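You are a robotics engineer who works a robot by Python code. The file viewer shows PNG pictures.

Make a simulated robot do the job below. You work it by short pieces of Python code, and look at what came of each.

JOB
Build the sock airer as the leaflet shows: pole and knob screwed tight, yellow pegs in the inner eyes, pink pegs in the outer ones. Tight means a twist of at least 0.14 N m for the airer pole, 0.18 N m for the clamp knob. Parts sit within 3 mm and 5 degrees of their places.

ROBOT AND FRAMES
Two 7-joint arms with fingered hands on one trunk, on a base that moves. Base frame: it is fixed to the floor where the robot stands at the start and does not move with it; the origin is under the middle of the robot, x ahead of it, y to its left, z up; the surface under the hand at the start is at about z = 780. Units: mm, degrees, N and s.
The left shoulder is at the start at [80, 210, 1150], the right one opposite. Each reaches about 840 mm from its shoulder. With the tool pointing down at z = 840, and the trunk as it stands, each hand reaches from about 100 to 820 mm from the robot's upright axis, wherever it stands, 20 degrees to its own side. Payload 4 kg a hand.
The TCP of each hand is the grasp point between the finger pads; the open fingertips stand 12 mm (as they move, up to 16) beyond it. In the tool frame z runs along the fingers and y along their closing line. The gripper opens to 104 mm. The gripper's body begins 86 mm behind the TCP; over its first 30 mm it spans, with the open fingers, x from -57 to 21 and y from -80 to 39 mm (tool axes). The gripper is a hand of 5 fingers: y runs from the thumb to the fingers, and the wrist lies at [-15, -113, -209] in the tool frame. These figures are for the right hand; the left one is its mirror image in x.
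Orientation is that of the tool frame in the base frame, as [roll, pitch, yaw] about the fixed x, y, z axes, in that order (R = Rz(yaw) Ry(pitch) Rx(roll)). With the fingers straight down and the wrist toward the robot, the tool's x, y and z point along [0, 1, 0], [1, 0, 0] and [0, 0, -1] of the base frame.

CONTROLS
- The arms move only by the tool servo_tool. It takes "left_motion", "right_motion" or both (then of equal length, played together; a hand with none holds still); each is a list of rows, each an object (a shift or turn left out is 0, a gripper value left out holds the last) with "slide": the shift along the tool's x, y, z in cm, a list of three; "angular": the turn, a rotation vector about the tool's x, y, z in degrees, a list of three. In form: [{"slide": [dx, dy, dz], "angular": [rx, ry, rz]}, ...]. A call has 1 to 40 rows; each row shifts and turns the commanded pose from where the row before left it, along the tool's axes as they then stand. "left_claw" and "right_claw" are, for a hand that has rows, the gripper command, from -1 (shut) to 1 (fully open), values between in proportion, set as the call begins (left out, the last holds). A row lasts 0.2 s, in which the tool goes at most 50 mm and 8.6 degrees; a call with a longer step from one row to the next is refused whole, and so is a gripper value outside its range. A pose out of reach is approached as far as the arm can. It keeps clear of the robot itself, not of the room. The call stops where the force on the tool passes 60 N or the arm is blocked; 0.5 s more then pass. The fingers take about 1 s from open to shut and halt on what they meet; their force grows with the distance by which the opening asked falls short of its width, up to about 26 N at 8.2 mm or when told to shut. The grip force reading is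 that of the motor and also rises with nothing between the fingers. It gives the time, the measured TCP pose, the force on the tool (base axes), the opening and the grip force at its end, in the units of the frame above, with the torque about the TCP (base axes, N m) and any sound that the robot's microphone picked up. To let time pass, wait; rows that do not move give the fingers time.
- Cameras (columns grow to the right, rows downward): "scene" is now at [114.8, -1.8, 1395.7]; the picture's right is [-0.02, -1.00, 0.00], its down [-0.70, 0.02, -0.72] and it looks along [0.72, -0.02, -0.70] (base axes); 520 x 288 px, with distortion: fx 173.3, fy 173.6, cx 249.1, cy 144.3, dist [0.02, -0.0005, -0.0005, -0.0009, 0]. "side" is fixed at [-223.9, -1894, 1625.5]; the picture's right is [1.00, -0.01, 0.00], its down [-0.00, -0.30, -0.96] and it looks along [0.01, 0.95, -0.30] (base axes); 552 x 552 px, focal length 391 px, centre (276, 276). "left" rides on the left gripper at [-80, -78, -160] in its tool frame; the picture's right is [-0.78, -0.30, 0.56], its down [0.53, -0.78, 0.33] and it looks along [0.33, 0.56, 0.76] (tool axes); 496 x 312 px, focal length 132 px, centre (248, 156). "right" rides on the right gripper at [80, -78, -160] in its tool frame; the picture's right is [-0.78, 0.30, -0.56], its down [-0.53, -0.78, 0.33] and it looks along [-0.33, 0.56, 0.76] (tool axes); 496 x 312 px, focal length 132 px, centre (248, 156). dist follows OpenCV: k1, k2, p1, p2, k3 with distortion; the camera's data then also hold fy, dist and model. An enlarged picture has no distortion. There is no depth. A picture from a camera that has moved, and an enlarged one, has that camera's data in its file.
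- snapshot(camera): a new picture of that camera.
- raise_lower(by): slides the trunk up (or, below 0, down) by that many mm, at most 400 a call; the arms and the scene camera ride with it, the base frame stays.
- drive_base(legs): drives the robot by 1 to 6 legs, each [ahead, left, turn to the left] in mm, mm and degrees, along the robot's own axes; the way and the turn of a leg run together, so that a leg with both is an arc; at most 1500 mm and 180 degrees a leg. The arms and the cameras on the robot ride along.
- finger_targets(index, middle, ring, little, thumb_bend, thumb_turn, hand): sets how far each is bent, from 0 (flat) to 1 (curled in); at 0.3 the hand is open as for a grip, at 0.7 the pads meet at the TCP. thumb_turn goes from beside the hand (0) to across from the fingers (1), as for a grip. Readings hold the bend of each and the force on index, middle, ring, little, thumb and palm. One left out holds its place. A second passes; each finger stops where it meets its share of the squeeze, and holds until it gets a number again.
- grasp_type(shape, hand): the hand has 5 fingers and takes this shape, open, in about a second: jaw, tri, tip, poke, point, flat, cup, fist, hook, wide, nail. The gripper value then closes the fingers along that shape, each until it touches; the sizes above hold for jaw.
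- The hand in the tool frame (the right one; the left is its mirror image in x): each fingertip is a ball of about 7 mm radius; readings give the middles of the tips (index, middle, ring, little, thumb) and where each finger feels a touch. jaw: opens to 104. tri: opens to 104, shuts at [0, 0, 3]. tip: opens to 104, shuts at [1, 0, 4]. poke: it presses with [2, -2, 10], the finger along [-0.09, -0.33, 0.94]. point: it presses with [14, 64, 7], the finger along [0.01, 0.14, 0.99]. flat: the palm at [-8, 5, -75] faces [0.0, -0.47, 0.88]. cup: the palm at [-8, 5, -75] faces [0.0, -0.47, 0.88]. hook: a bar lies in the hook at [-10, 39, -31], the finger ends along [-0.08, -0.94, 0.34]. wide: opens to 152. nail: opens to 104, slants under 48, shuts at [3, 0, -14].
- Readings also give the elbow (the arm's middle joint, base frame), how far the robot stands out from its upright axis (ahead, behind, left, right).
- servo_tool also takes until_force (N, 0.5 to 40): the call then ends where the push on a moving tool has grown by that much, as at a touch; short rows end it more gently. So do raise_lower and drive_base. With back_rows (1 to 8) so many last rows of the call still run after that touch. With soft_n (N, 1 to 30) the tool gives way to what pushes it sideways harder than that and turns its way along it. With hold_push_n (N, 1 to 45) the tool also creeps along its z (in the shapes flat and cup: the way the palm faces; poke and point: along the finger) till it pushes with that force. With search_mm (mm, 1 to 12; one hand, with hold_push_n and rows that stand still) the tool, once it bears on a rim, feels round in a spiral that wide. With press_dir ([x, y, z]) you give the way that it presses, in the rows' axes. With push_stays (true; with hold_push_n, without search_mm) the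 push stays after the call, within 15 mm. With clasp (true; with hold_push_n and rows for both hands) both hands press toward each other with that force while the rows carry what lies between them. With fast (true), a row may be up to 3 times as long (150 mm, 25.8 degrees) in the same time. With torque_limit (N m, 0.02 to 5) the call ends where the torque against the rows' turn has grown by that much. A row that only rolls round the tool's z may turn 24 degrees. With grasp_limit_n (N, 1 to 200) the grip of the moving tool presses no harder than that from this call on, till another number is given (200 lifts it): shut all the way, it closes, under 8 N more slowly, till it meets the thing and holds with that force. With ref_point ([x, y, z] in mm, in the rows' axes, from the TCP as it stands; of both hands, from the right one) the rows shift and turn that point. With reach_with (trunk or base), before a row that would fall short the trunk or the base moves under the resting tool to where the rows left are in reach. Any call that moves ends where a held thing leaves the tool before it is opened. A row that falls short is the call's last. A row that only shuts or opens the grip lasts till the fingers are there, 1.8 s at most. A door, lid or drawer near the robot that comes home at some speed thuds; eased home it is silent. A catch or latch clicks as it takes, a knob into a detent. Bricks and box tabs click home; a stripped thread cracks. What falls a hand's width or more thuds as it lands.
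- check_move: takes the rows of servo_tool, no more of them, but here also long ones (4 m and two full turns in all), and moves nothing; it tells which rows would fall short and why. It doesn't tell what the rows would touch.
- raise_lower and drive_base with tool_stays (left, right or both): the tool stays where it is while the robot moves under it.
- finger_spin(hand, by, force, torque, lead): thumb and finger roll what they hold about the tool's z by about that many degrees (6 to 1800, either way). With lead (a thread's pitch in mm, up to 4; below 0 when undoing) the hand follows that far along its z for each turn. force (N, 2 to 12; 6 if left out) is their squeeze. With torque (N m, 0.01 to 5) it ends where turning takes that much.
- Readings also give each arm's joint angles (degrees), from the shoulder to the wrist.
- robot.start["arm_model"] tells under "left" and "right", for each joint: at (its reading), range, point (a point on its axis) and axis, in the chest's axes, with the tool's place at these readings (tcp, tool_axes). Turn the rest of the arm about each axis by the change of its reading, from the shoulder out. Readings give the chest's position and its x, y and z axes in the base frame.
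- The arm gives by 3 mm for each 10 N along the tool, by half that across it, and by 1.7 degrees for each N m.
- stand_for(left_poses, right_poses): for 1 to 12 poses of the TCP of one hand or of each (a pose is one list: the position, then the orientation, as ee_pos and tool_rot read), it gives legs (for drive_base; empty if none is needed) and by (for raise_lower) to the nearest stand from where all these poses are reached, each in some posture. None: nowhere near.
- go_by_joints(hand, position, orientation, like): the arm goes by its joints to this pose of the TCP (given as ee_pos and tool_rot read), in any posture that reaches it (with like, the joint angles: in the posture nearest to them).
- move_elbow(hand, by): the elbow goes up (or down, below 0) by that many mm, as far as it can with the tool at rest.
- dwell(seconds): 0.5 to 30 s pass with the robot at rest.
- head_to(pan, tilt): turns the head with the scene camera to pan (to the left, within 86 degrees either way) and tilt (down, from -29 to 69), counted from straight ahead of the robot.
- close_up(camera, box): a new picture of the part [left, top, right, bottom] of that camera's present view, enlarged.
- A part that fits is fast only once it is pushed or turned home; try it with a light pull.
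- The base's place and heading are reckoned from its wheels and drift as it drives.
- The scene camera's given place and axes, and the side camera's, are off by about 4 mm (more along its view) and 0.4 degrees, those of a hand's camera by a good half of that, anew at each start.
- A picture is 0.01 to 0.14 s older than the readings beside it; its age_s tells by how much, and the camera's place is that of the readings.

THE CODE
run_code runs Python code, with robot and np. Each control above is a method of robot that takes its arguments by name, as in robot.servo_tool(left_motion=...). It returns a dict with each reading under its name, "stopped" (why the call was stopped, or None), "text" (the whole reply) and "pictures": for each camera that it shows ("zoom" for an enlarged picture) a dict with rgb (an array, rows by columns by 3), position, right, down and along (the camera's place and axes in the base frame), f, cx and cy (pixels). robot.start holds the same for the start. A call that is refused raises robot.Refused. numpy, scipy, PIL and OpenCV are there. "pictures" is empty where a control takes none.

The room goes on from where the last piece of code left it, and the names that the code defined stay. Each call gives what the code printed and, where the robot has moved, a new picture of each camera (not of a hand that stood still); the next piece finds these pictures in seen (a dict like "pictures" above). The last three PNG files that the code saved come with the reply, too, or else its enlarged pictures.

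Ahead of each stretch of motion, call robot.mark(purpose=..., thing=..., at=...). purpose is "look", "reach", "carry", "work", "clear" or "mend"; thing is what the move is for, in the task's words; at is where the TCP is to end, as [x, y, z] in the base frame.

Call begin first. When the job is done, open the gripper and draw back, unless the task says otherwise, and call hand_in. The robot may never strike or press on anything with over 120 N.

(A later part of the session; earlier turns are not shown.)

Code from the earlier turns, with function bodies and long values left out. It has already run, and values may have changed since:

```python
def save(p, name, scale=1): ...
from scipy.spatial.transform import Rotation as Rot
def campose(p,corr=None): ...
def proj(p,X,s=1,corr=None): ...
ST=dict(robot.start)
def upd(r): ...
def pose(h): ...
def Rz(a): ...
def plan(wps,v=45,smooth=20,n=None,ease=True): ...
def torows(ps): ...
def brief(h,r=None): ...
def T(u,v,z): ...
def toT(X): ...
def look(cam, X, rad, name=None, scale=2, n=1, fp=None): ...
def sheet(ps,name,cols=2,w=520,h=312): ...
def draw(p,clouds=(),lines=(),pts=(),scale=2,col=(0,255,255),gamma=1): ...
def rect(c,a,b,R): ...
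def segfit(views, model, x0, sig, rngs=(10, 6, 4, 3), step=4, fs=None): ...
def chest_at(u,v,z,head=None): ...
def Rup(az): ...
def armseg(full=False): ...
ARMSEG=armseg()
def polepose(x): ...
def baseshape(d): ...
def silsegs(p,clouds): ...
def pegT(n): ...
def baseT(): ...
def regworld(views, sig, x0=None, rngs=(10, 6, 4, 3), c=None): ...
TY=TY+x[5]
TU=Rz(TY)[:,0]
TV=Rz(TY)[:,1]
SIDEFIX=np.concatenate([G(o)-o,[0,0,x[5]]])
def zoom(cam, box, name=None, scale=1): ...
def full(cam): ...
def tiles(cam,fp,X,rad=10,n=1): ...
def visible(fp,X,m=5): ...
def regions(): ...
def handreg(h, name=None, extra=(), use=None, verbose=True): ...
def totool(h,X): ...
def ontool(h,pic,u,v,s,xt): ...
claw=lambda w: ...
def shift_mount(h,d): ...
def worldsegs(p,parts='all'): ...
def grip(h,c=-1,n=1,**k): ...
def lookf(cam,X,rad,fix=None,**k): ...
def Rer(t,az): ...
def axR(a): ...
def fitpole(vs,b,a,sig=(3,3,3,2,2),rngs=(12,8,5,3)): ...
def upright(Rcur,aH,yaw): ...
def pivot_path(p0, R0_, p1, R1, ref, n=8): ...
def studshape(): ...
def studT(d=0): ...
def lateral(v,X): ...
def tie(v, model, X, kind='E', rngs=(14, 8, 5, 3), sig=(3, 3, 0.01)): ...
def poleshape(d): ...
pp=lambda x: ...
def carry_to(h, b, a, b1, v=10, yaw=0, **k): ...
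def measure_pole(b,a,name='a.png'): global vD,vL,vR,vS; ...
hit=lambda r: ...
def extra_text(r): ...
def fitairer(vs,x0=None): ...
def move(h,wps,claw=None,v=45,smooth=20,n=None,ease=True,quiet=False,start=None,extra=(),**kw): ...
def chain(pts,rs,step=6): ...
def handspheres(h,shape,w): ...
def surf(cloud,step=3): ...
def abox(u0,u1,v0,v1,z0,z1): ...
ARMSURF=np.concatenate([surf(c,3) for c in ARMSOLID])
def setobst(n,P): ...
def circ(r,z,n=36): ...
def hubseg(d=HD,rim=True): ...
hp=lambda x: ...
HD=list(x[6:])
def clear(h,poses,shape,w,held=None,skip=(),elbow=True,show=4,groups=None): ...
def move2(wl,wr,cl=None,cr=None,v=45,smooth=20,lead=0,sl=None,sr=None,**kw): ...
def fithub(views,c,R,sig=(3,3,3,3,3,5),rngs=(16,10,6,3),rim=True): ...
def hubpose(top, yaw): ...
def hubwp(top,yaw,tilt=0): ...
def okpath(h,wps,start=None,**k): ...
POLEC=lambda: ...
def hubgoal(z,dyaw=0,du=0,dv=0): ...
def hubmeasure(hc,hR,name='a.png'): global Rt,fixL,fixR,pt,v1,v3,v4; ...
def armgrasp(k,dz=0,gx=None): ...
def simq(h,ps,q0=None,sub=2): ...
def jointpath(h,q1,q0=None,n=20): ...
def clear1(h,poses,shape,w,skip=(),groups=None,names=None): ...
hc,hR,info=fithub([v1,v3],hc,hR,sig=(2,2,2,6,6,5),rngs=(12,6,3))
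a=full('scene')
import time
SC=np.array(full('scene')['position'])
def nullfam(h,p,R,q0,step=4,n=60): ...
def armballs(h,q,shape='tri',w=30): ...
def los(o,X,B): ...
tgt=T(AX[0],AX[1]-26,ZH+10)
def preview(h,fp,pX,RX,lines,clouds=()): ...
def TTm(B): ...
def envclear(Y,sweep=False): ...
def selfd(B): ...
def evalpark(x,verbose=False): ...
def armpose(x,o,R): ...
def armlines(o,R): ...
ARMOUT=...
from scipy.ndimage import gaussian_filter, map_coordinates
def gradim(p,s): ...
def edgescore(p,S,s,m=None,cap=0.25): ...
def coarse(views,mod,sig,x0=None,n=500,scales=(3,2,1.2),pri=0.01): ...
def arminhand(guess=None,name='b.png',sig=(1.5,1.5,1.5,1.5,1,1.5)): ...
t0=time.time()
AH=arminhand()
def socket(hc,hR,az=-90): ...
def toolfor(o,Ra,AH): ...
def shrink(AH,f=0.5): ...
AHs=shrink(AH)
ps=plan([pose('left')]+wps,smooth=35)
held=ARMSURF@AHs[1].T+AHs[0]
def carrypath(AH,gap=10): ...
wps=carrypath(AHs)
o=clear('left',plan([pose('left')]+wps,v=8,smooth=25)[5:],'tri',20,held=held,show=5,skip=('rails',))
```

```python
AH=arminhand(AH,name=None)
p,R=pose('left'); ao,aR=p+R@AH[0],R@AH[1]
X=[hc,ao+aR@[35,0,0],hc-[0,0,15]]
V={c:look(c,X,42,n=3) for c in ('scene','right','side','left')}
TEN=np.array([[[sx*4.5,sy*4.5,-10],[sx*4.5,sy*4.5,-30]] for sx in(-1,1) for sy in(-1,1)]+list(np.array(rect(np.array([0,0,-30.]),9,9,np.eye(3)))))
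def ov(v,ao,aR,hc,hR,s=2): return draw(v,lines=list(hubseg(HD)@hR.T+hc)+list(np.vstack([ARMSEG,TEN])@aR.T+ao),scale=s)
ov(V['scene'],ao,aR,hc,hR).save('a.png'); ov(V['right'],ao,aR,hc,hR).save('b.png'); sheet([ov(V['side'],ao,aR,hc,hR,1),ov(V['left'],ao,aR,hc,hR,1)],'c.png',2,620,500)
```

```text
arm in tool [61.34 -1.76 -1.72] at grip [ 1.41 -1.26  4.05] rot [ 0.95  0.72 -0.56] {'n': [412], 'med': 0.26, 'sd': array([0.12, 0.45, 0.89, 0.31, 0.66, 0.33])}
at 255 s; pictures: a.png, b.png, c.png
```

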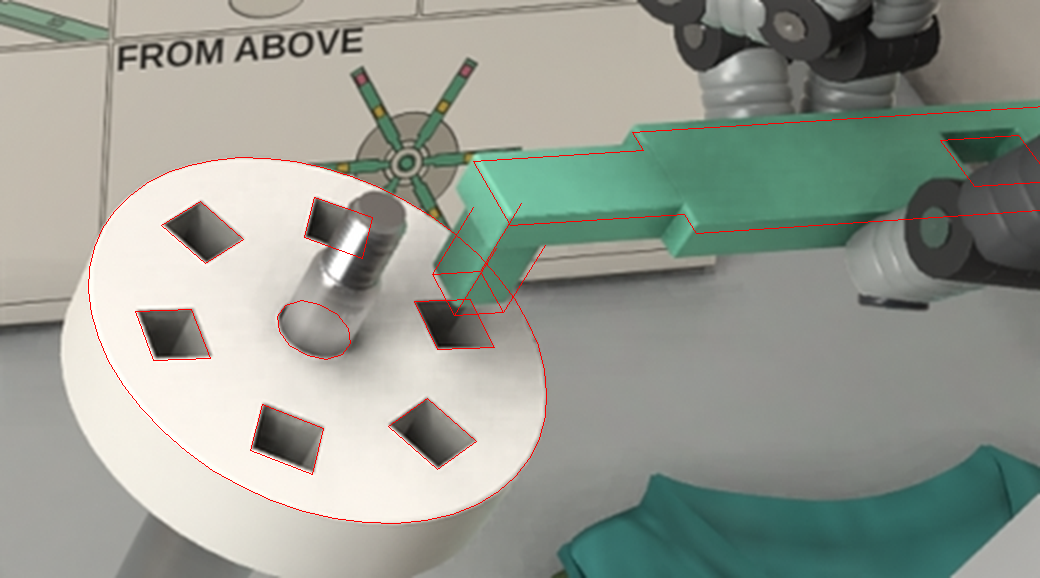

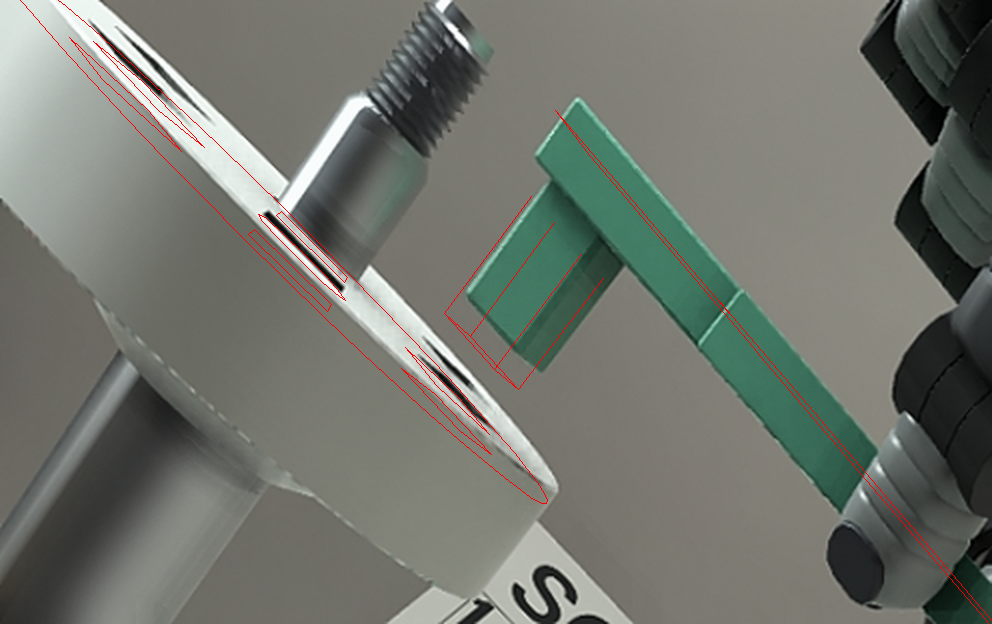

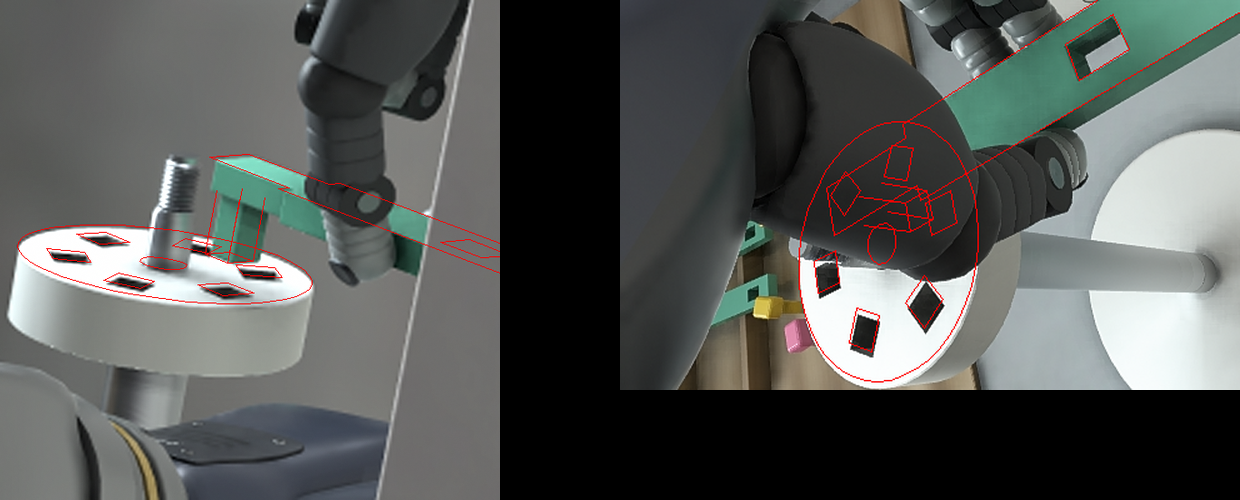

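```python
def subdiv(S,L=6):
    out=[]
    for a_,b_ in np.array(S,float):
        n=max(1,int(round(np.linalg.norm(b_-a_)/L))); t=np.linspace(0,1,n+1)[:,None]; P=a_+(b_-a_)*t; out+=list(zip(P[:-1],P[1:]))
    return np.array(out)
def armedges(tw=9,tl=20,tx=9,tx0=0):
    top=ARMSEG; bot=ARMSEG-[0,0,10]; ver=[[s[0],s[0]-[0,0,10]] for s in ARMSEG]
    tn=[[[tx0+sx*tx/2,sy*tw/2,-10],[tx0+sx*tx/2,sy*tw/2,-10-tl]] for sx in(-1,1) for sy in(-1,1)]+list(np.array(rect(np.array([tx0,0,-10.-tl]),tx,tw,np.eye(3))))
    return np.vstack([top,bot,np.array(ver),np.array(tn)])
def cutter(S,L=6):
    I=[];t0=[];t1=[]
    for i,(a_,b_) in enumerate(S):
        n=max(1,int(round(np.linalg.norm(b_-a_)/L))); I+=[i]*n; t0+=list(np.arange(n)/n); t1+=list(np.arange(1,n+1)/n)
    I=np.array(I); t=np.stack([t0,t1],1)[...,None]
    return lambda S:S[I,0][:,None]*(1-t)+S[I,1][:,None]*t
ACUT=cutter(armedges(),7); AD=[9,20,9,0]
def inarm(P,o,R,e=0.12):
    Q=(P-o)@R; x,y,z=Q[...,0],np.abs(Q[...,1]),Q[...,2]; sl=(z<-e)&(z>-10+e)
    body=sl&(((x>-7+e)&(x<25)&(y<7-e))|((x>24+e)&(x<174-e)&(y<11-e)))&~(((np.abs(x-85)<7.3+e)|(np.abs(x-155)<7.3+e))&(y<5.1+e))
    return body|((np.abs(x)<4.5-e)&(y<4.5-e)&(z<-5)&(z>-30+e))
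def incyl(P,o,R,r,z0,z1):
    Q=(P-o)@R; return (np.hypot(Q[...,0],Q[...,1])<r)&(Q[...,2]>z0)&(Q[...,2]<z1)
def handballs(h,shape,w,grow=2):
    p,R=pose(h); S,G=handspheres(h,shape,w); S=S[G!='camera']; return np.c_[S[:,:3]@R.T+p,S[:,3]+grow]
def vismask(v,S,inside,B=None):
    o,_=campose(v); ok=np.ones(len(S),bool); ds=np.concatenate([np.arange(0.5,10,0.5),np.arange(10,200,1.5)])
    for f in (0.1,0.5,0.9):
        M=S[:,0]*(1-f)+S[:,1]*f; d=o-M; L=np.linalg.norm(d,axis=1); d/=L[:,None]; P=M[:,None]+d[:,None]*ds[None,:,None]
        ok&=~inside(P).any(1)
        if B is not None:
            t=np.clip(((B[None,:,:3]-M[:,None])*d[:,None]).sum(2),0,(L-40)[:,None]); ok&=(np.linalg.norm(B[None,:,:3]-M[:,None]-t[...,None]*d[:,None],axis=2)>B[None,:,3]).all(1)
    uv=proj(v,S); H,W=v['rgb'].shape[:2]; ok&=((uv>3)&(uv<[W-3,H-3])).all((1,2))
    return ok
def cylsil(v,c,R,r,z0,z1):
    d=R.T@(campose(v)[0]-c); a_=np.arctan2(d[1],d[0]); b_=np.arccos(r/np.hypot(d[0],d[1]))
    return np.array([[[r*np.cos(a_+s*b_),r*np.sin(a_+s*b_),z] for z in (z0,z1)] for s in(-1,1)])
PLACED=[]   # (o,R) of the arms that sit in the hub
RV=lambda x:Rot.from_rotvec(np.radians(x)).as_matrix()
def jointfit(V,ao,aR,hc,hR,dims=False,co=True,sa=(2,2,2,1.5,1,1.5),sh=(1,1,.7,.5,.5,2),FIX={}):
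    B=handballs('left','tri',18); names=list(V)
    inside=lambda P:inarm(P,ao,aR)|incyl(P,hc,hR,39.8,-21.9,-0.1)|incyl(P,hc,hR,6.5,-300,37)|np.any([inarm(P,o,R,-1) for o,R in PLACED]+[np.zeros(P.shape[:-1],bool)],0)
    A0=ACUT(armedges(*AD)); M={}
    for c,v in V.items():
        v.pop('fix',None)
        if c=='side': v['fix']=SIDEFIX
        H=np.vstack([np.array(circ(40,0,48)),np.array(circ(40,-22,48)),subdiv(cylsil(v,hc,hR,40,-1,-21),7)]+([hubseg(HD,False)[12:]] if c!='right' else []))
        k=vismask(v,H@hR.T+hc,inside,B); ka=vismask(v,A0@aR.T+ao,inside,B)
        if c=='side': ka&=A0[:,0,0]<40
        M[c]=(H[k],ka)
    def shiftv(S,x,c):
        if c=='scene': return S
        j=12+6*[n for n in names if n!='scene'].index(c); return (S-hc)@RV(x[j+3:j+6]).T+hc+x[j:j+3]
    ap=lambda x:(ao+x[:3],RV(x[3:6])@aR); hp=lambda x:(hc+x[6:9],RV(x[9:12])@hR)
    def mA(x,v): o,R=ap(x); return shiftv((ACUT(armedges(*x[-4:])) if dims else A0)[M[v['cam']][1]]@R.T+o,x,v['cam'])
    def mH(x,v): o,R=hp(x); return shiftv(M[v['cam']][0]@R.T+o,x,v['cam'])
    nv=len(names)-1; sig=np.array(list(sa)+list(sh)+[2,2,2,.4,.4,.4]*nv+([1,2,1,1] if dims else []),float); x0=np.zeros(len(sig))
    if dims: x0[-4:]=AD
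    def sub(x,idx,m,views,sg,**k):
        def mm(y,v): z=x.copy(); z[idx]=y; return m(z,v)
        x[idx]=coarse(views,mm,sg,x[idx],**k)
    x=x0.copy()
    if co:
        sub(x,[6,7,11],mH,[V['scene']],[.7,.7,sh[5]],n=120)
        for i,c in enumerate([n for n in names if n!='scene']): sub(x,list(range(12+6*i,15+6*i)),mH,[V[c]],[2,2,2],n=150)
        sub(x,list(range(6)),mA,list(V.values()),sa,n=300)
    m=lambda x,v:np.vstack([mA(x,v),mH(x,v)])
    x,info=segfit(list(V.values()),m,x,sig,rngs=(5,3,3),step=3)
    ims=[draw(v,lines=m(x,v),scale=1) for v in V.values()]
    return ap(x),hp(x),x,info,ims
def relreport(ao,aR,hc,hR):
    s,Rs=socket(hc,hR); tip=ao+aR@[AD[3],0,-10-AD[1]]; d=Rz(-TY)@(tip-s); rv=Rot.from_matrix(Rs.T@aR).as_rotvec(degrees=True)
    print('tenon end - socket (u,v,z)',d,'arm roll,droop,yaw',rv,'hub',toT(hc),'socket az',round(np.degrees(np.arctan2(Rs[:,0]@TV,Rs[:,0]@TU)),1),'lean',np.degrees([hR[:,2]@TU,hR[:,2]@TV])); return d,rv
t0=time.time(); (ao2,aR2),(hc2,hR2),x,info,ims=jointfit(V,ao,aR,hc,hR,dims=True); print(time.time()-t0,x,info); relreport(ao2,aR2,hc2,hR2)
sheet(ims[:2],'a.png',1,1040,624); sheet(ims[2:],'b.png',2,620,500)
```

```text
16.56373167037964 [ 3.24 -1.43 -1.24 -0.05 -0.31 -0.19  1.87 -0.94 -2.01  0.4   0.02  0.12  1.79  3.59  4.63 -0.02 -0.54 -0.1   3.72  9.44 -1.79 -0.    0.06 -0.26 -3.38  1.94
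  0.64 -0.    0.21  0.21 10.19 19.86  8.69 -0.45] {'n': [408, 421, 493, 170], 'med': 0.36, 'sd': array([0.52, 0.35, 0.66, 0.25, 0.31, 0.22, 0.52, 0.29, 0.69, 0.2 , 0.22, 0.2 , 0.87, 0.65, 0.67, 0.21, 0.25, 0.38, 1.76, 2.87, 1.11, 0.2 , 0.23, 0.3 , 0.53,
       0.59, 0.88, 0.24, 0.49, 0.22, 0.24, 0.15, 0.17, 0.14])}
tenon end - socket (u,v,z) [ 1.43  0.17 10.63] arm roll,droop,yaw [-0.06  0.4   2.29] hub [ 147.71 -202.77 1084.46] socket az -89.3 lean [-0.09 -0.09]
at 255 s; pictures: a.png, b.png
```

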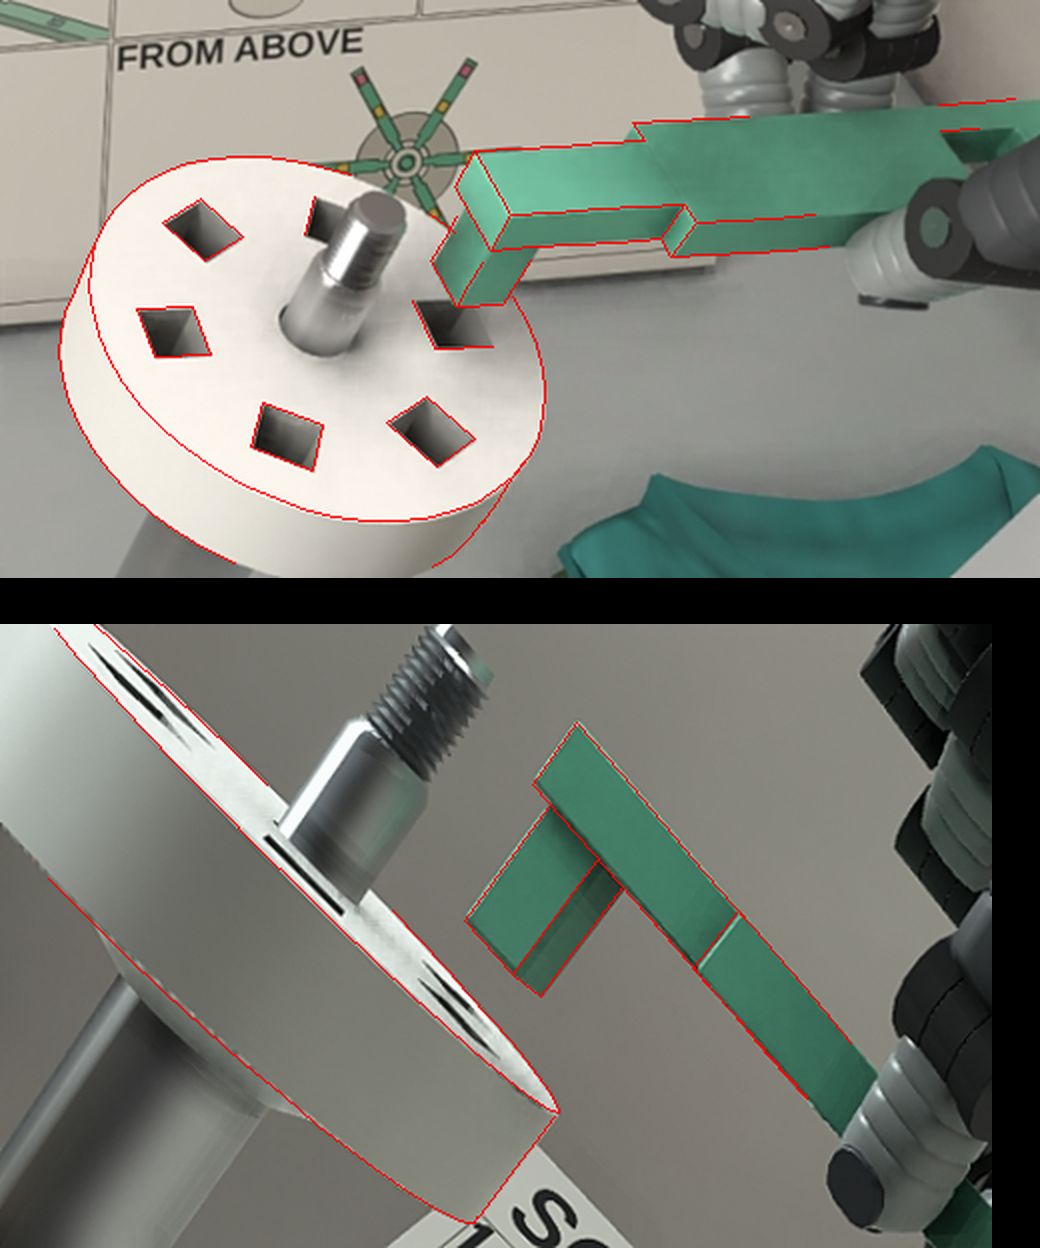

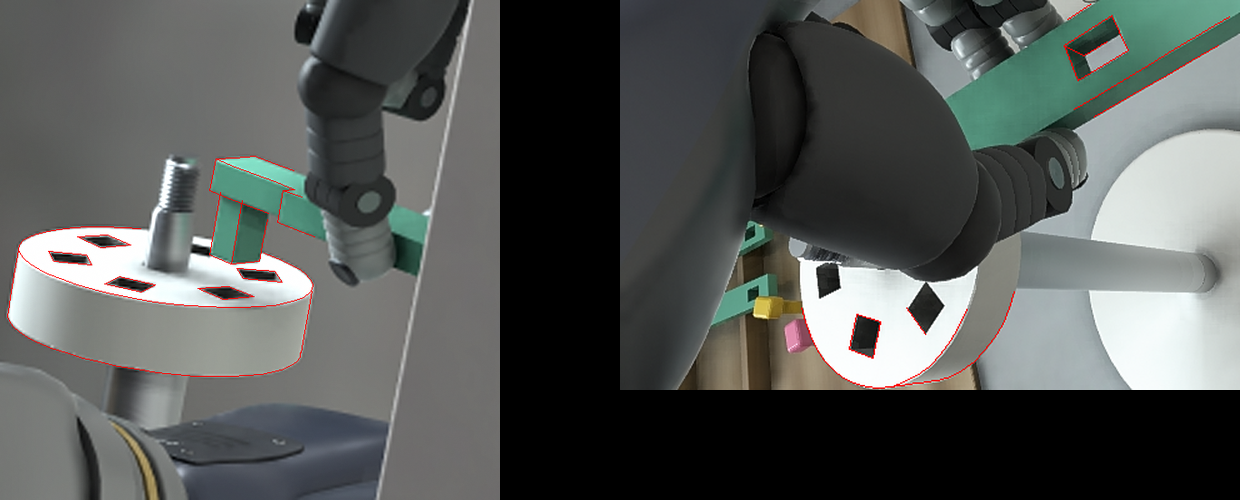

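```python
for tw in (9,9.5,10):
    AD=[tw,20,tw,0]
    (a3,R3),(h3,hR3),x,info,ims=jointfit(V,ao2,aR2,hc2,hR2,co=(tw==9)) if False else jointfit(V,ao,aR,hc,hR)
    print(tw,info['med'],x[12:]); relreport(a3,R3,h3,hR3)
v=V['scene']
x,info=segfit([v],lambda x:hubseg([40,22,x[0],x[1],6.2],True)[np.r_[0:48,60:84]]@(RV([0,0,x[4]])@hR2).T+hc2+[x[2],x[3],x[5]],[26.1,10.5,0,0,0,0],[1,1,1,1,1,2],rngs=(4,3,3)); print(x,info,HD)
save(a,'a.png',0.3)
```

```text
9 0.36 [ 1.54  3.37  4.57 -0.06 -0.49  0.09  3.74  9.32 -1.85 -0.03  0.13 -0.33 -3.33  1.72  0.82 -0.05  0.08  0.11]
tenon end - socket (u,v,z) [ 1.23  0.44 10.72] arm roll,droop,yaw [-0.26  0.72  2.51] hub [ 147.65 -202.73 1084.54] socket az -89.2 lean [-0.14 -0.1 ]
9.5 0.35 [ 3.14  4.33  4.14 -0.29 -0.53  1.03  4.68 10.57 -2.47 -0.02  0.14 -0.21 -3.19  1.55  0.72 -0.02  0.12  0.13]
tenon end - socket (u,v,z) [ 1.2   0.6  10.82] arm roll,droop,yaw [-0.2   0.78  2.54] hub [ 147.53 -202.64 1084.73] socket az -89.3 lean [-0.13 -0.13]
10 0.36 [ 3.22  4.67  4.51 -0.12 -0.47  0.33  4.35 10.6  -2.07  0.01  0.18 -0.31 -3.44  1.86  0.88  0.02  0.24  0.18]
tenon end - socket (u,v,z) [ 1.25  0.4  10.88] arm roll,droop,yaw [-0.1   0.61  2.38] hub [ 147.76 -202.82 1084.38] socket az -89.2 lean [-0.2  -0.08]
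[25.99 10.39 -0.94  0.56  0.07  1.1 ] {'n': [280], 'med': 0.5, 'sd': array([0.12, 0.15, 0.81, 0.48, 0.23, 1.06])} [np.float64(39.852722033557015), np.float64(22.0), np.float64(26.104523468330747), np.float64(10.537748761928373), np.float64(6.403866412479039)]
at 255 s; pictures: a.png
```

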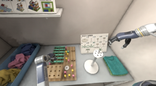

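```python
AD=[9.5,20,9.5,0]
def armto(ao,aR,o1,R1,n=3,**k):
    p,R=pose('left'); Q=R1@aR.T; p1=o1+Q@(p-ao); ref=R.T@(ao+aR@[0,0,-30]-p)
    ps=[(p,R)]+pivot_path(p,R,p1,Q@R,ref,n); r=upd(robot.servo_tool(left_motion=torows(ps),**k)); brief('left'); extra_text(r); return r
def measure(ao,aR,hc,hR,show=True,**k):
    global V
    X=[hc,ao+aR@[35,0,0],hc-[0,0,15]]
    V={c:look(c,X,42,n=2) for c in ('scene','right','side','left')}
    (ao,aR),(hc,hR),x,info,ims=jointfit(V,ao,aR,hc,hR,**k); print(info['n'],info['med'],x[12:]); relreport(ao,aR,hc,hR)
    if show: sheet(ims,'a.png',2,640,400)
    return ao,aR,hc,hR
ao,aR,hc,hR=a3,R3,h3,hR3
s,Rs=socket(hc,hR); o1=s+[0,0,32]
robot.mark(purpose='carry',thing='airer arm 1 into its hub socket',at=(pose('left')[0]-[0,0,31]).tolist())
armto(ao,aR,o1,Rs)
ao,aR,hc,hR=measure(o1,Rs,hc,hR,sa=(1.2,1.2,1.2,.7,.7,.7),sh=(.5,.5,.5,.3,.3,.5))
```

```text
left t 256.2 pos [769.7, -341.0, 1115.3] rot [179.4, 1.1, 100.4] F [0.7, 1.3, 0.1] T [0.01, -0.01, 0.01] open 16.0 grip 15.2 ff [7.2, 6.7, 0.0, 0.0, 13.9, 0.0] q [-80.7, 80.2, 32.8, 42.7, -66.7, -92.3, 49.8] elbow [463.5, -158.4, 1177.5] stopped None
  > left joints allow a turn about the tool's z of: [130.0, 0.0]
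[448, 381, 383, 129] 0.34 [ 3.7   4.89  4.45 -0.11 -0.5   0.65  1.7   5.77 -0.54 -0.2   0.23 -0.07 -2.9   0.81  1.06  0.13 -0.02  0.02]
tenon end - socket (u,v,z) [-1.71  0.49  2.28] arm roll,droop,yaw [-0.32 -0.11  0.41] hub [ 147.57 -202.74 1084.43] socket az -89.3 lean [-0.25 -0.22]
at 256 s; pictures: scene, left, side, a.png
```

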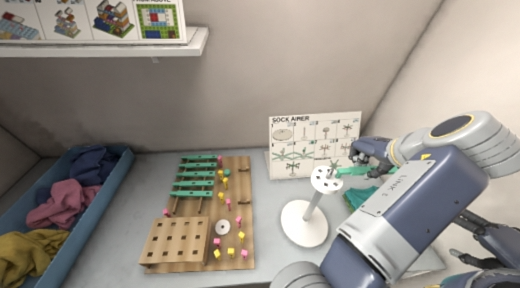

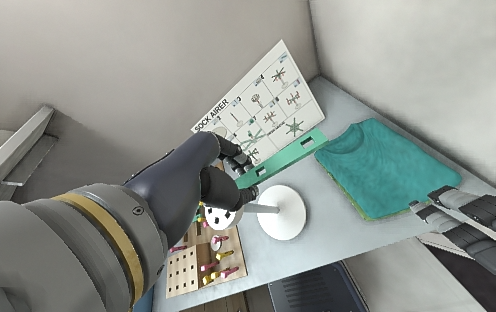

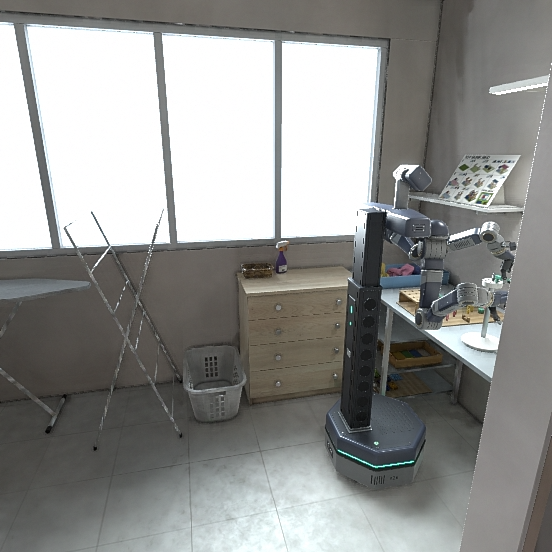

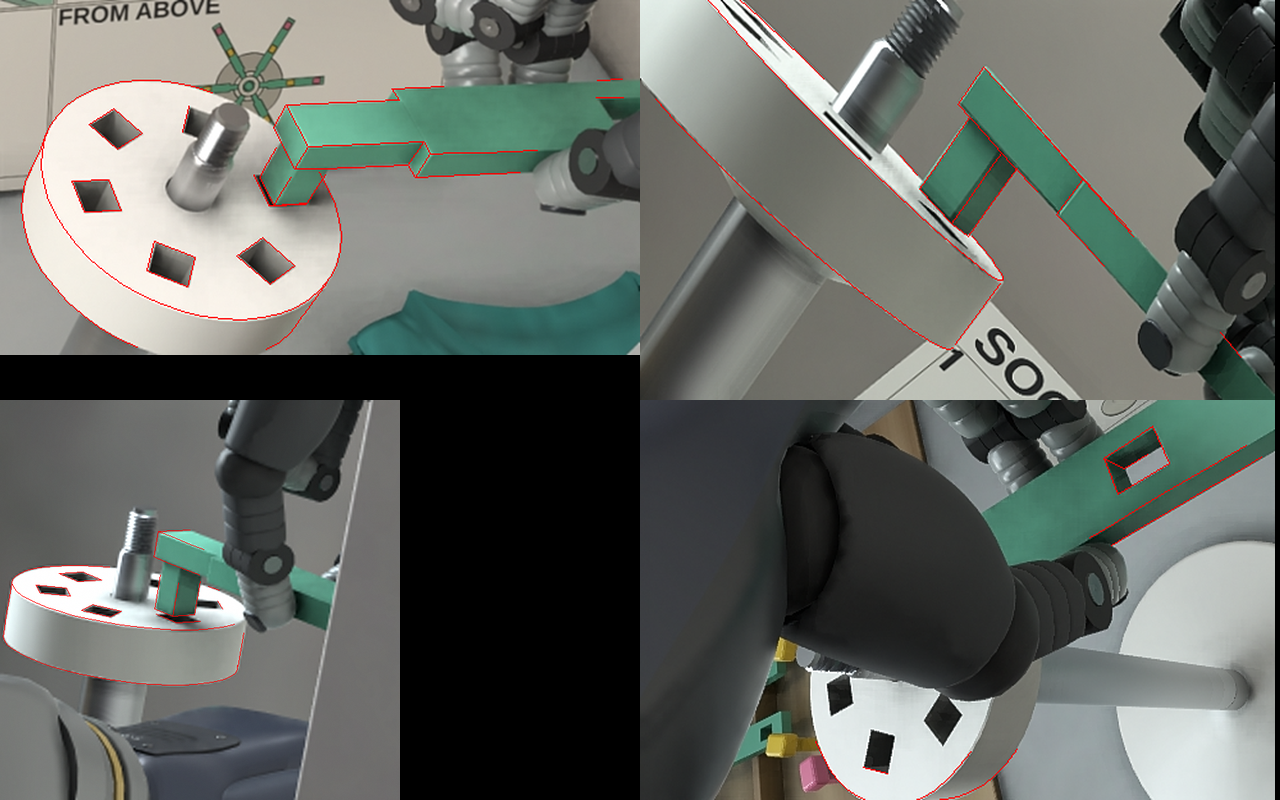

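```python
s,Rs=socket(hc,hR); tip=ao+aR@[0,0,-30]; o1=ao+(s+[0,0,1.0]-tip); pb=pose('left')
armto(ao,aR,o1,aR,n=1); print('cmd',Rz(-TY)@(o1-ao),'read',Rz(-TY)@(pose('left')[0]-pb[0]))
ao,aR,hc,hR=measure(o1,aR,hc,hR,sa=(1.,1.,1.,.5,.5,.5),sh=(.3,.3,.3,.2,.2,.3))
```

```text
left t 256.9 pos [773.3, -341.3, 1114.5] rot [179.5, 1.0, 100.4] F [-0.2, 0.1, -0.8] T [0.0, -0.02, 0.01] open 16.0 grip 15.1 ff [7.2, 6.7, 0.0, 0.1, 13.8, 0.1] q [-80.5, 80.1, 32.8, 42.5, -66.6, -92.1, 49.9] elbow [463.5, -158.4, 1177.5] stopped None
  > left joints allow a turn about the tool's z of: [130.0, 0.0]
cmd [ 1.71 -0.49 -1.28] read [ 3.5  -0.91 -0.8 ]
[438, 378, 413, 156] 0.34 [ 3.59  4.93  4.52 -0.14 -0.55  0.69  3.78  9.26 -1.81 -0.15  0.32 -0.16 -2.76  1.11  1.01  0.19  0.03 -0.05]
tenon end - socket (u,v,z) [-0.67  0.2   0.17] arm roll,droop,yaw [-0.5  -0.13  0.44] hub [ 147.58 -202.71 1084.5 ] socket az -89.3 lean [-0.24 -0.23]
at 257 s; pictures: scene, side, a.png
```

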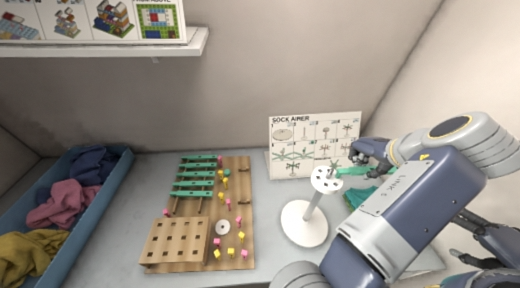

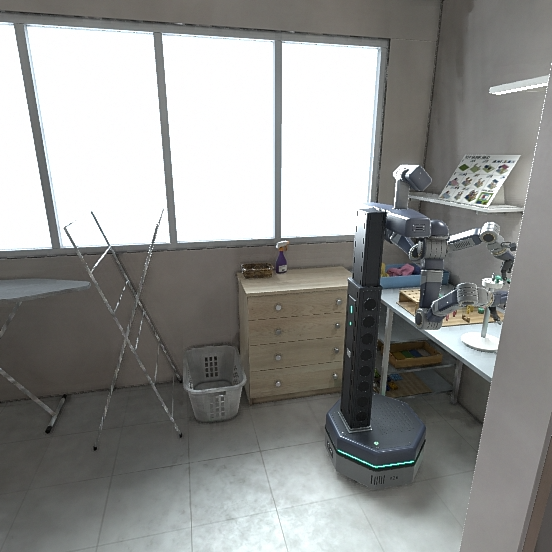

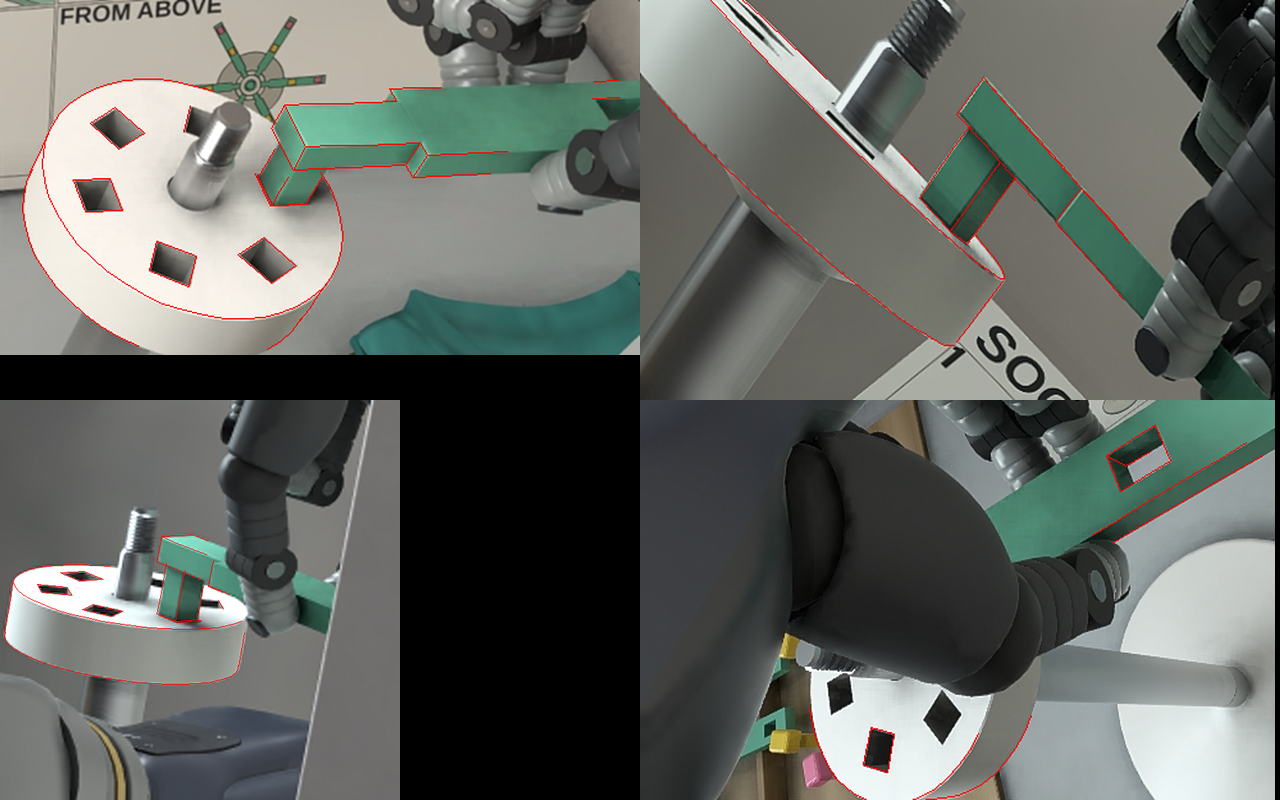

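```python
def rowsW(h,steps):
    R=pose(h)[1]; return [{'slide':(R.T@Rz(TY)@np.array(d,float)/10).tolist(),'angular':[0,0,0]} for d in steps]
pb=pose('left')
r=upd(robot.servo_tool(left_motion=rowsW('left',[(0.75,-0.2,0),(0,0,-1.5),(0,0,-3),(0,0,-5),(0,0,-5),(0,0,-4),(0,0,-2)]),until_force=3)); brief('left'); extra_text(r)
d=pose('left')[0]-pb[0]; print(Rz(-TY)@d)
ao,aR,hc,hR=measure(ao+[0.7,0,d[2]],aR,hc,hR,sa=(1.,1.,1.5,.7,1,.5),sh=(.5,.5,.3,.3,.3,1.5))
```

```text
left t 258.8 pos [771.8, -342.0, 1093.4] rot [179.5, 1.0, 100.1] F [0.0, -0.3, 0.4] T [-0.01, -0.05, -0.02] open 16.0 grip 14.8 ff [7.4, 6.6, 0.0, 0.0, 14.0, 0.0] q [-80.7, 77.4, 33.0, 43.7, -65.8, -90.6, 50.6] elbow [461.1, -156.3, 1165.3] stopped None
  > left joints allow a turn about the tool's z of: [130.0, -30.0]
[ -1.6   -0.43 -21.1 ]
[451, 234, 306, 133] 0.3 [ 0.48  2.6   5.06  0.02 -0.03 -0.07  4.02  9.28 -1.84 -0.19  0.06 -0.33 -1.66  1.78  0.22  0.08  0.12  0.02]
tenon end - socket (u,v,z) [  0.12  -0.2  -20.12] arm roll,droop,yaw [ 0.39  0.15 -0.  ] hub [ 147.53 -202.5  1084.5 ] socket az -88.5 lean [-0.11 -0.26]
at 259 s; pictures: scene, left, side, a.png
```

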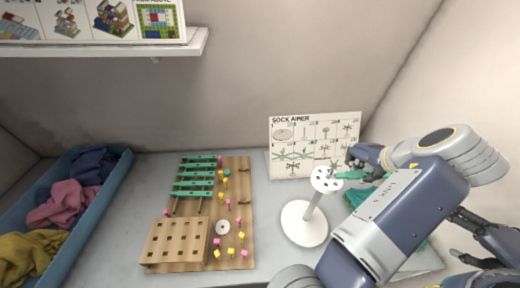

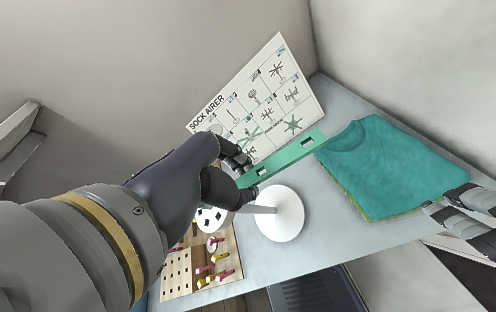

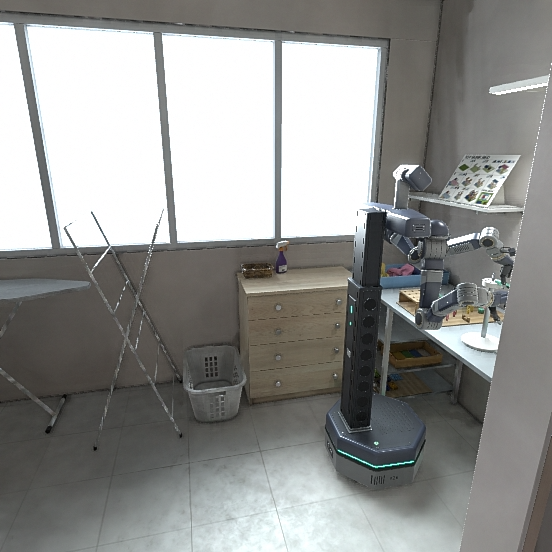

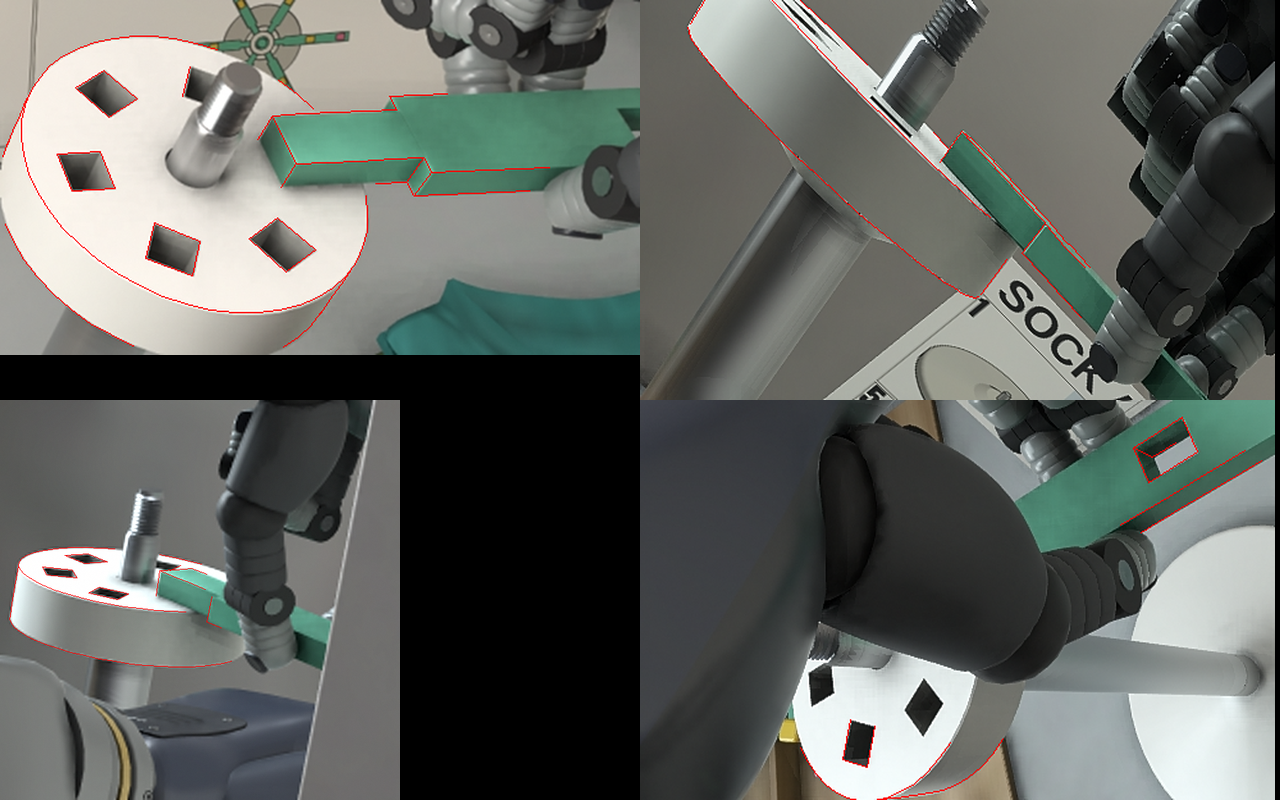

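```python
AH=arminhand(AH,name=None); print(ST['left_touch'] if 'left_touch' in ST else None)
def swingpath(deg,n,AH,prof=None):
    p,R=pose('left'); g=AH[0]+AH[1]@[60,0,-5]; ax=p+R@(AH[0]+AH[1]@[-26.1,0,-10]+[0,-0.3-g[1],0])
    t=np.concatenate([[0],np.cumsum(prof if prof is not None else np.ones(n))]); t=t/t[-1]
    return [(ax+Rz(deg*k)@(p-ax),Rz(deg*k)@R) for k in t],ax
ps,ax=swingpath(-61.5,12,AH); print(toT(ax),robot.check_move(left_motion=torows(ps))['text'][:100])
robot.mark(purpose='work',thing='turn the hub to the next socket',at=ps[-1][0].tolist())
ps,ax=swingpath(-12,5,AH)
r=upd(robot.servo_tool(left_motion=torows(ps),until_force=4)); brief('left'); extra_text(r)
Q=Rz(-12); ao,aR,hc,hR=measure(hc+Q@(ao-hc),Q@aR,hc,Q@hR,sa=(1.,1.,1.,.7,1,1),sh=(.7,.7,.3,.3,.3,2))
```

```text
arm in tool [60.98  0.56 -2.07] at grip [1.14 1.67 4.46] rot [ 0.88  1.46 -1.14] {'n': [396], 'med': 0.17, 'sd': array([0.13, 0.41, 0.8 , 0.32, 0.65, 0.32])}
[[-9.6, 10.1, 4.6], [9.3, 9.5, 3.6], None, None, [-1.1, -11.1, 2.8]]
[ 144.5  -201.13 1084.6 ] every row is in reach
left fingertips at the last pose, as now bent (base frame): [[691.0, -329.0, 1
left t 260.2 pos [754.2, -344.0, 1092.6] rot [179.2, 0.6, 88.4] F [0.8, -0.8, 0.4] T [-0.03, 0.01, -0.01] open 16.0 grip 14.6 ff [7.1, 7.3, 0.1, 0.1, 14.1, 0.1] q [-84.1, 72.9, 33.2, 54.5, -60.7, -88.6, 36.6] elbow [445.4, -153.6, 1141.5] stopped None
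  > left joints allow a turn about the tool's z of: [130.0, 0.0]
[488, 232, 250, 120] 0.34 [ 4.67  5.87  4.51 -0.11 -0.87  0.01  0.78  4.39 -0.19  0.02  0.3  -0.16 -3.48  1.47  1.03  0.11  0.03  0.04]
tenon end - socket (u,v,z) [ -0.03  -0.03 -19.81] arm roll,droop,yaw [0.75 0.97 0.11] hub [ 147.84 -202.81 1084.47] socket az -100.8 lean [-0.15 -0.27]
at 260 s; pictures: scene, left, side, a.png
```

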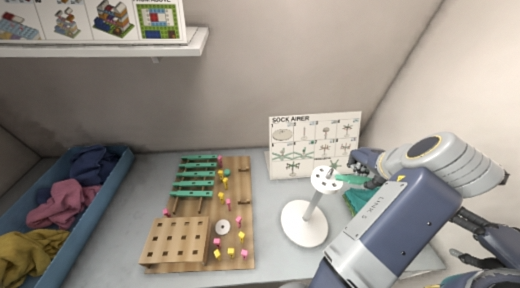

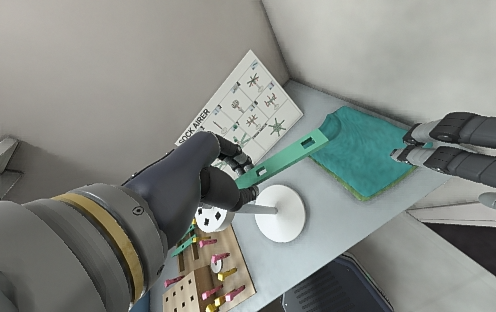

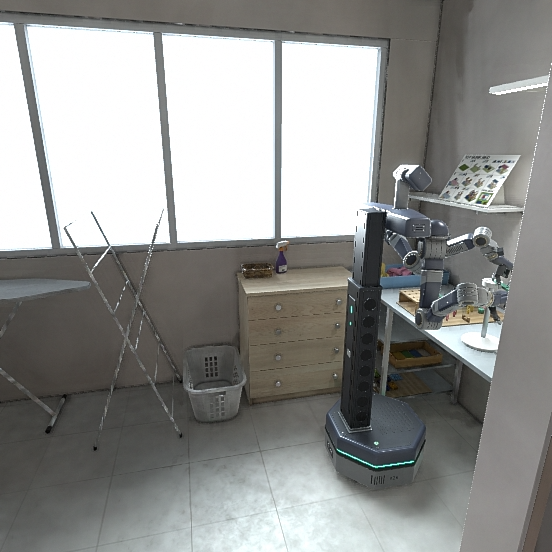

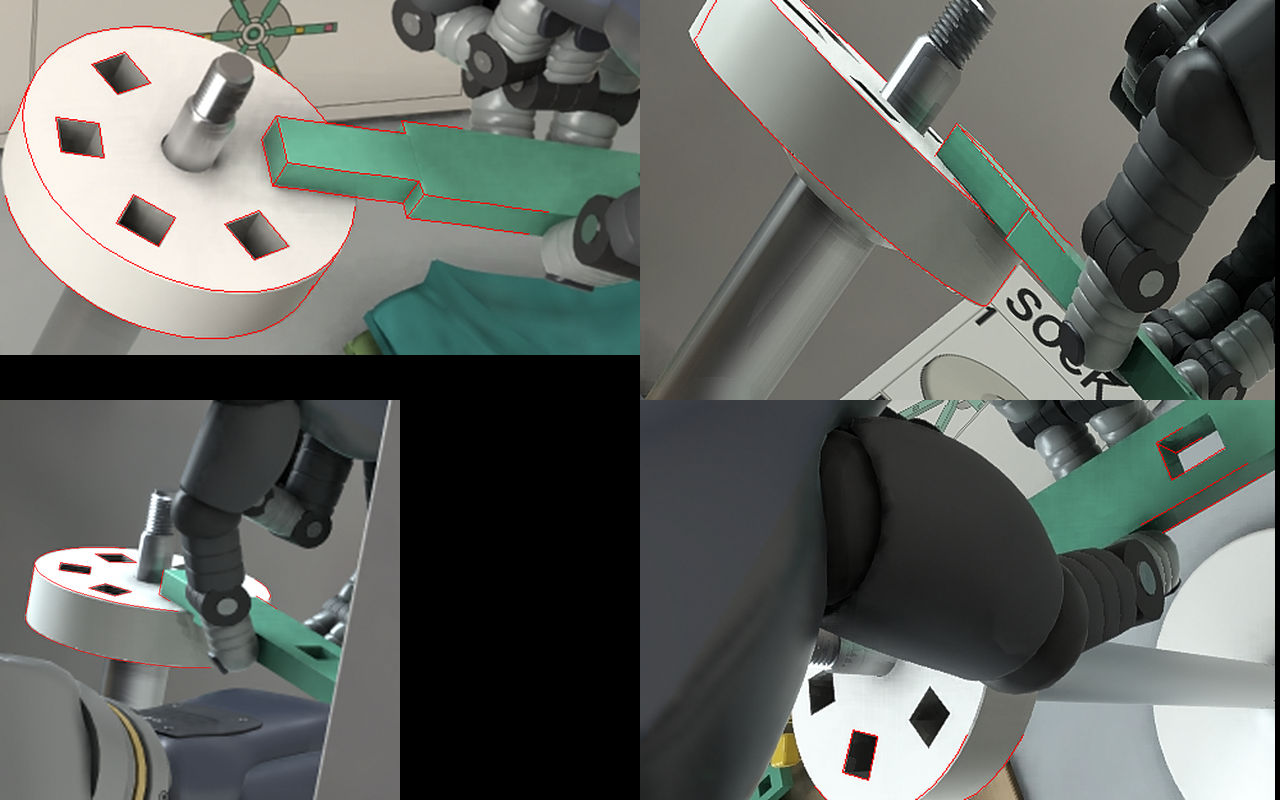

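```python
AH=(np.array([61,-0.9,-1.9]),RV([0,0,-0.6])@np.diag([-1,1,-1.]))
ps,ax=swingpath(-49.2,9,AH,[.4,.8,1,1,1,1,1,.8,.4]); A={'left_motion':torows(ps)}; print(robot.check_move(**A)['text'][:30])
r=upd(robot.servo_tool(**A)); brief('left'); extra_text(r)
Q=Rz(-49.2); ao,aR,hR=hc+Q@(ao-hc),Q@aR,Q@hR
def relreport(ao,aR,hc,hR):
    az=np.degrees(np.arctan2(aR[:,0]@TV,aR[:,0]@TU)); s,Rs=socket(hc,hR,az); tip=ao+aR@[AD[3],0,-10-AD[1]]; d=Rz(-TY)@(tip-s); rv=Rot.from_matrix(Rs.T@aR).as_rotvec(degrees=True)
    print('tenon end - socket (u,v,z)',d,'arm roll,droop,yaw',rv,'hub',toT(hc),'socket az',round(np.degrees(np.arctan2(Rs[:,0]@TV,Rs[:,0]@TU)),1),'lean',np.degrees([hR[:,2]@TU,hR[:,2]@TV])); return d,rv
X=[hc,ao+aR@[35,0,0],hc-[0,0,15]]
V={c:look(c,X,42,n=2) for c in ('scene','right','side','left')}
sheet([ov(v,ao,aR,hc,hR,1) for v in V.values()],'a.png',2,640,400)
```

```text
every row is in reach
left fin
left t 262.4 pos [688.2, -310.6, 1093.2] rot [179.1, 0.7, 38.7] F [-0.6, -2.0, 1.1] T [0.01, -0.02, 0.02] open 16.0 grip 15.4 ff [7.1, 7.3, 0.0, 0.0, 14.1, 0.1] q [-87.2, 62.4, 37.7, 84.8, -28.8, -96.3, -20.1] elbow [423.6, -134.8, 1094.2] stopped None
  > left joints allow a turn about the tool's z of: [110.0, -30.0]
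at 262 s; pictures: scene, left, side, a.png
```

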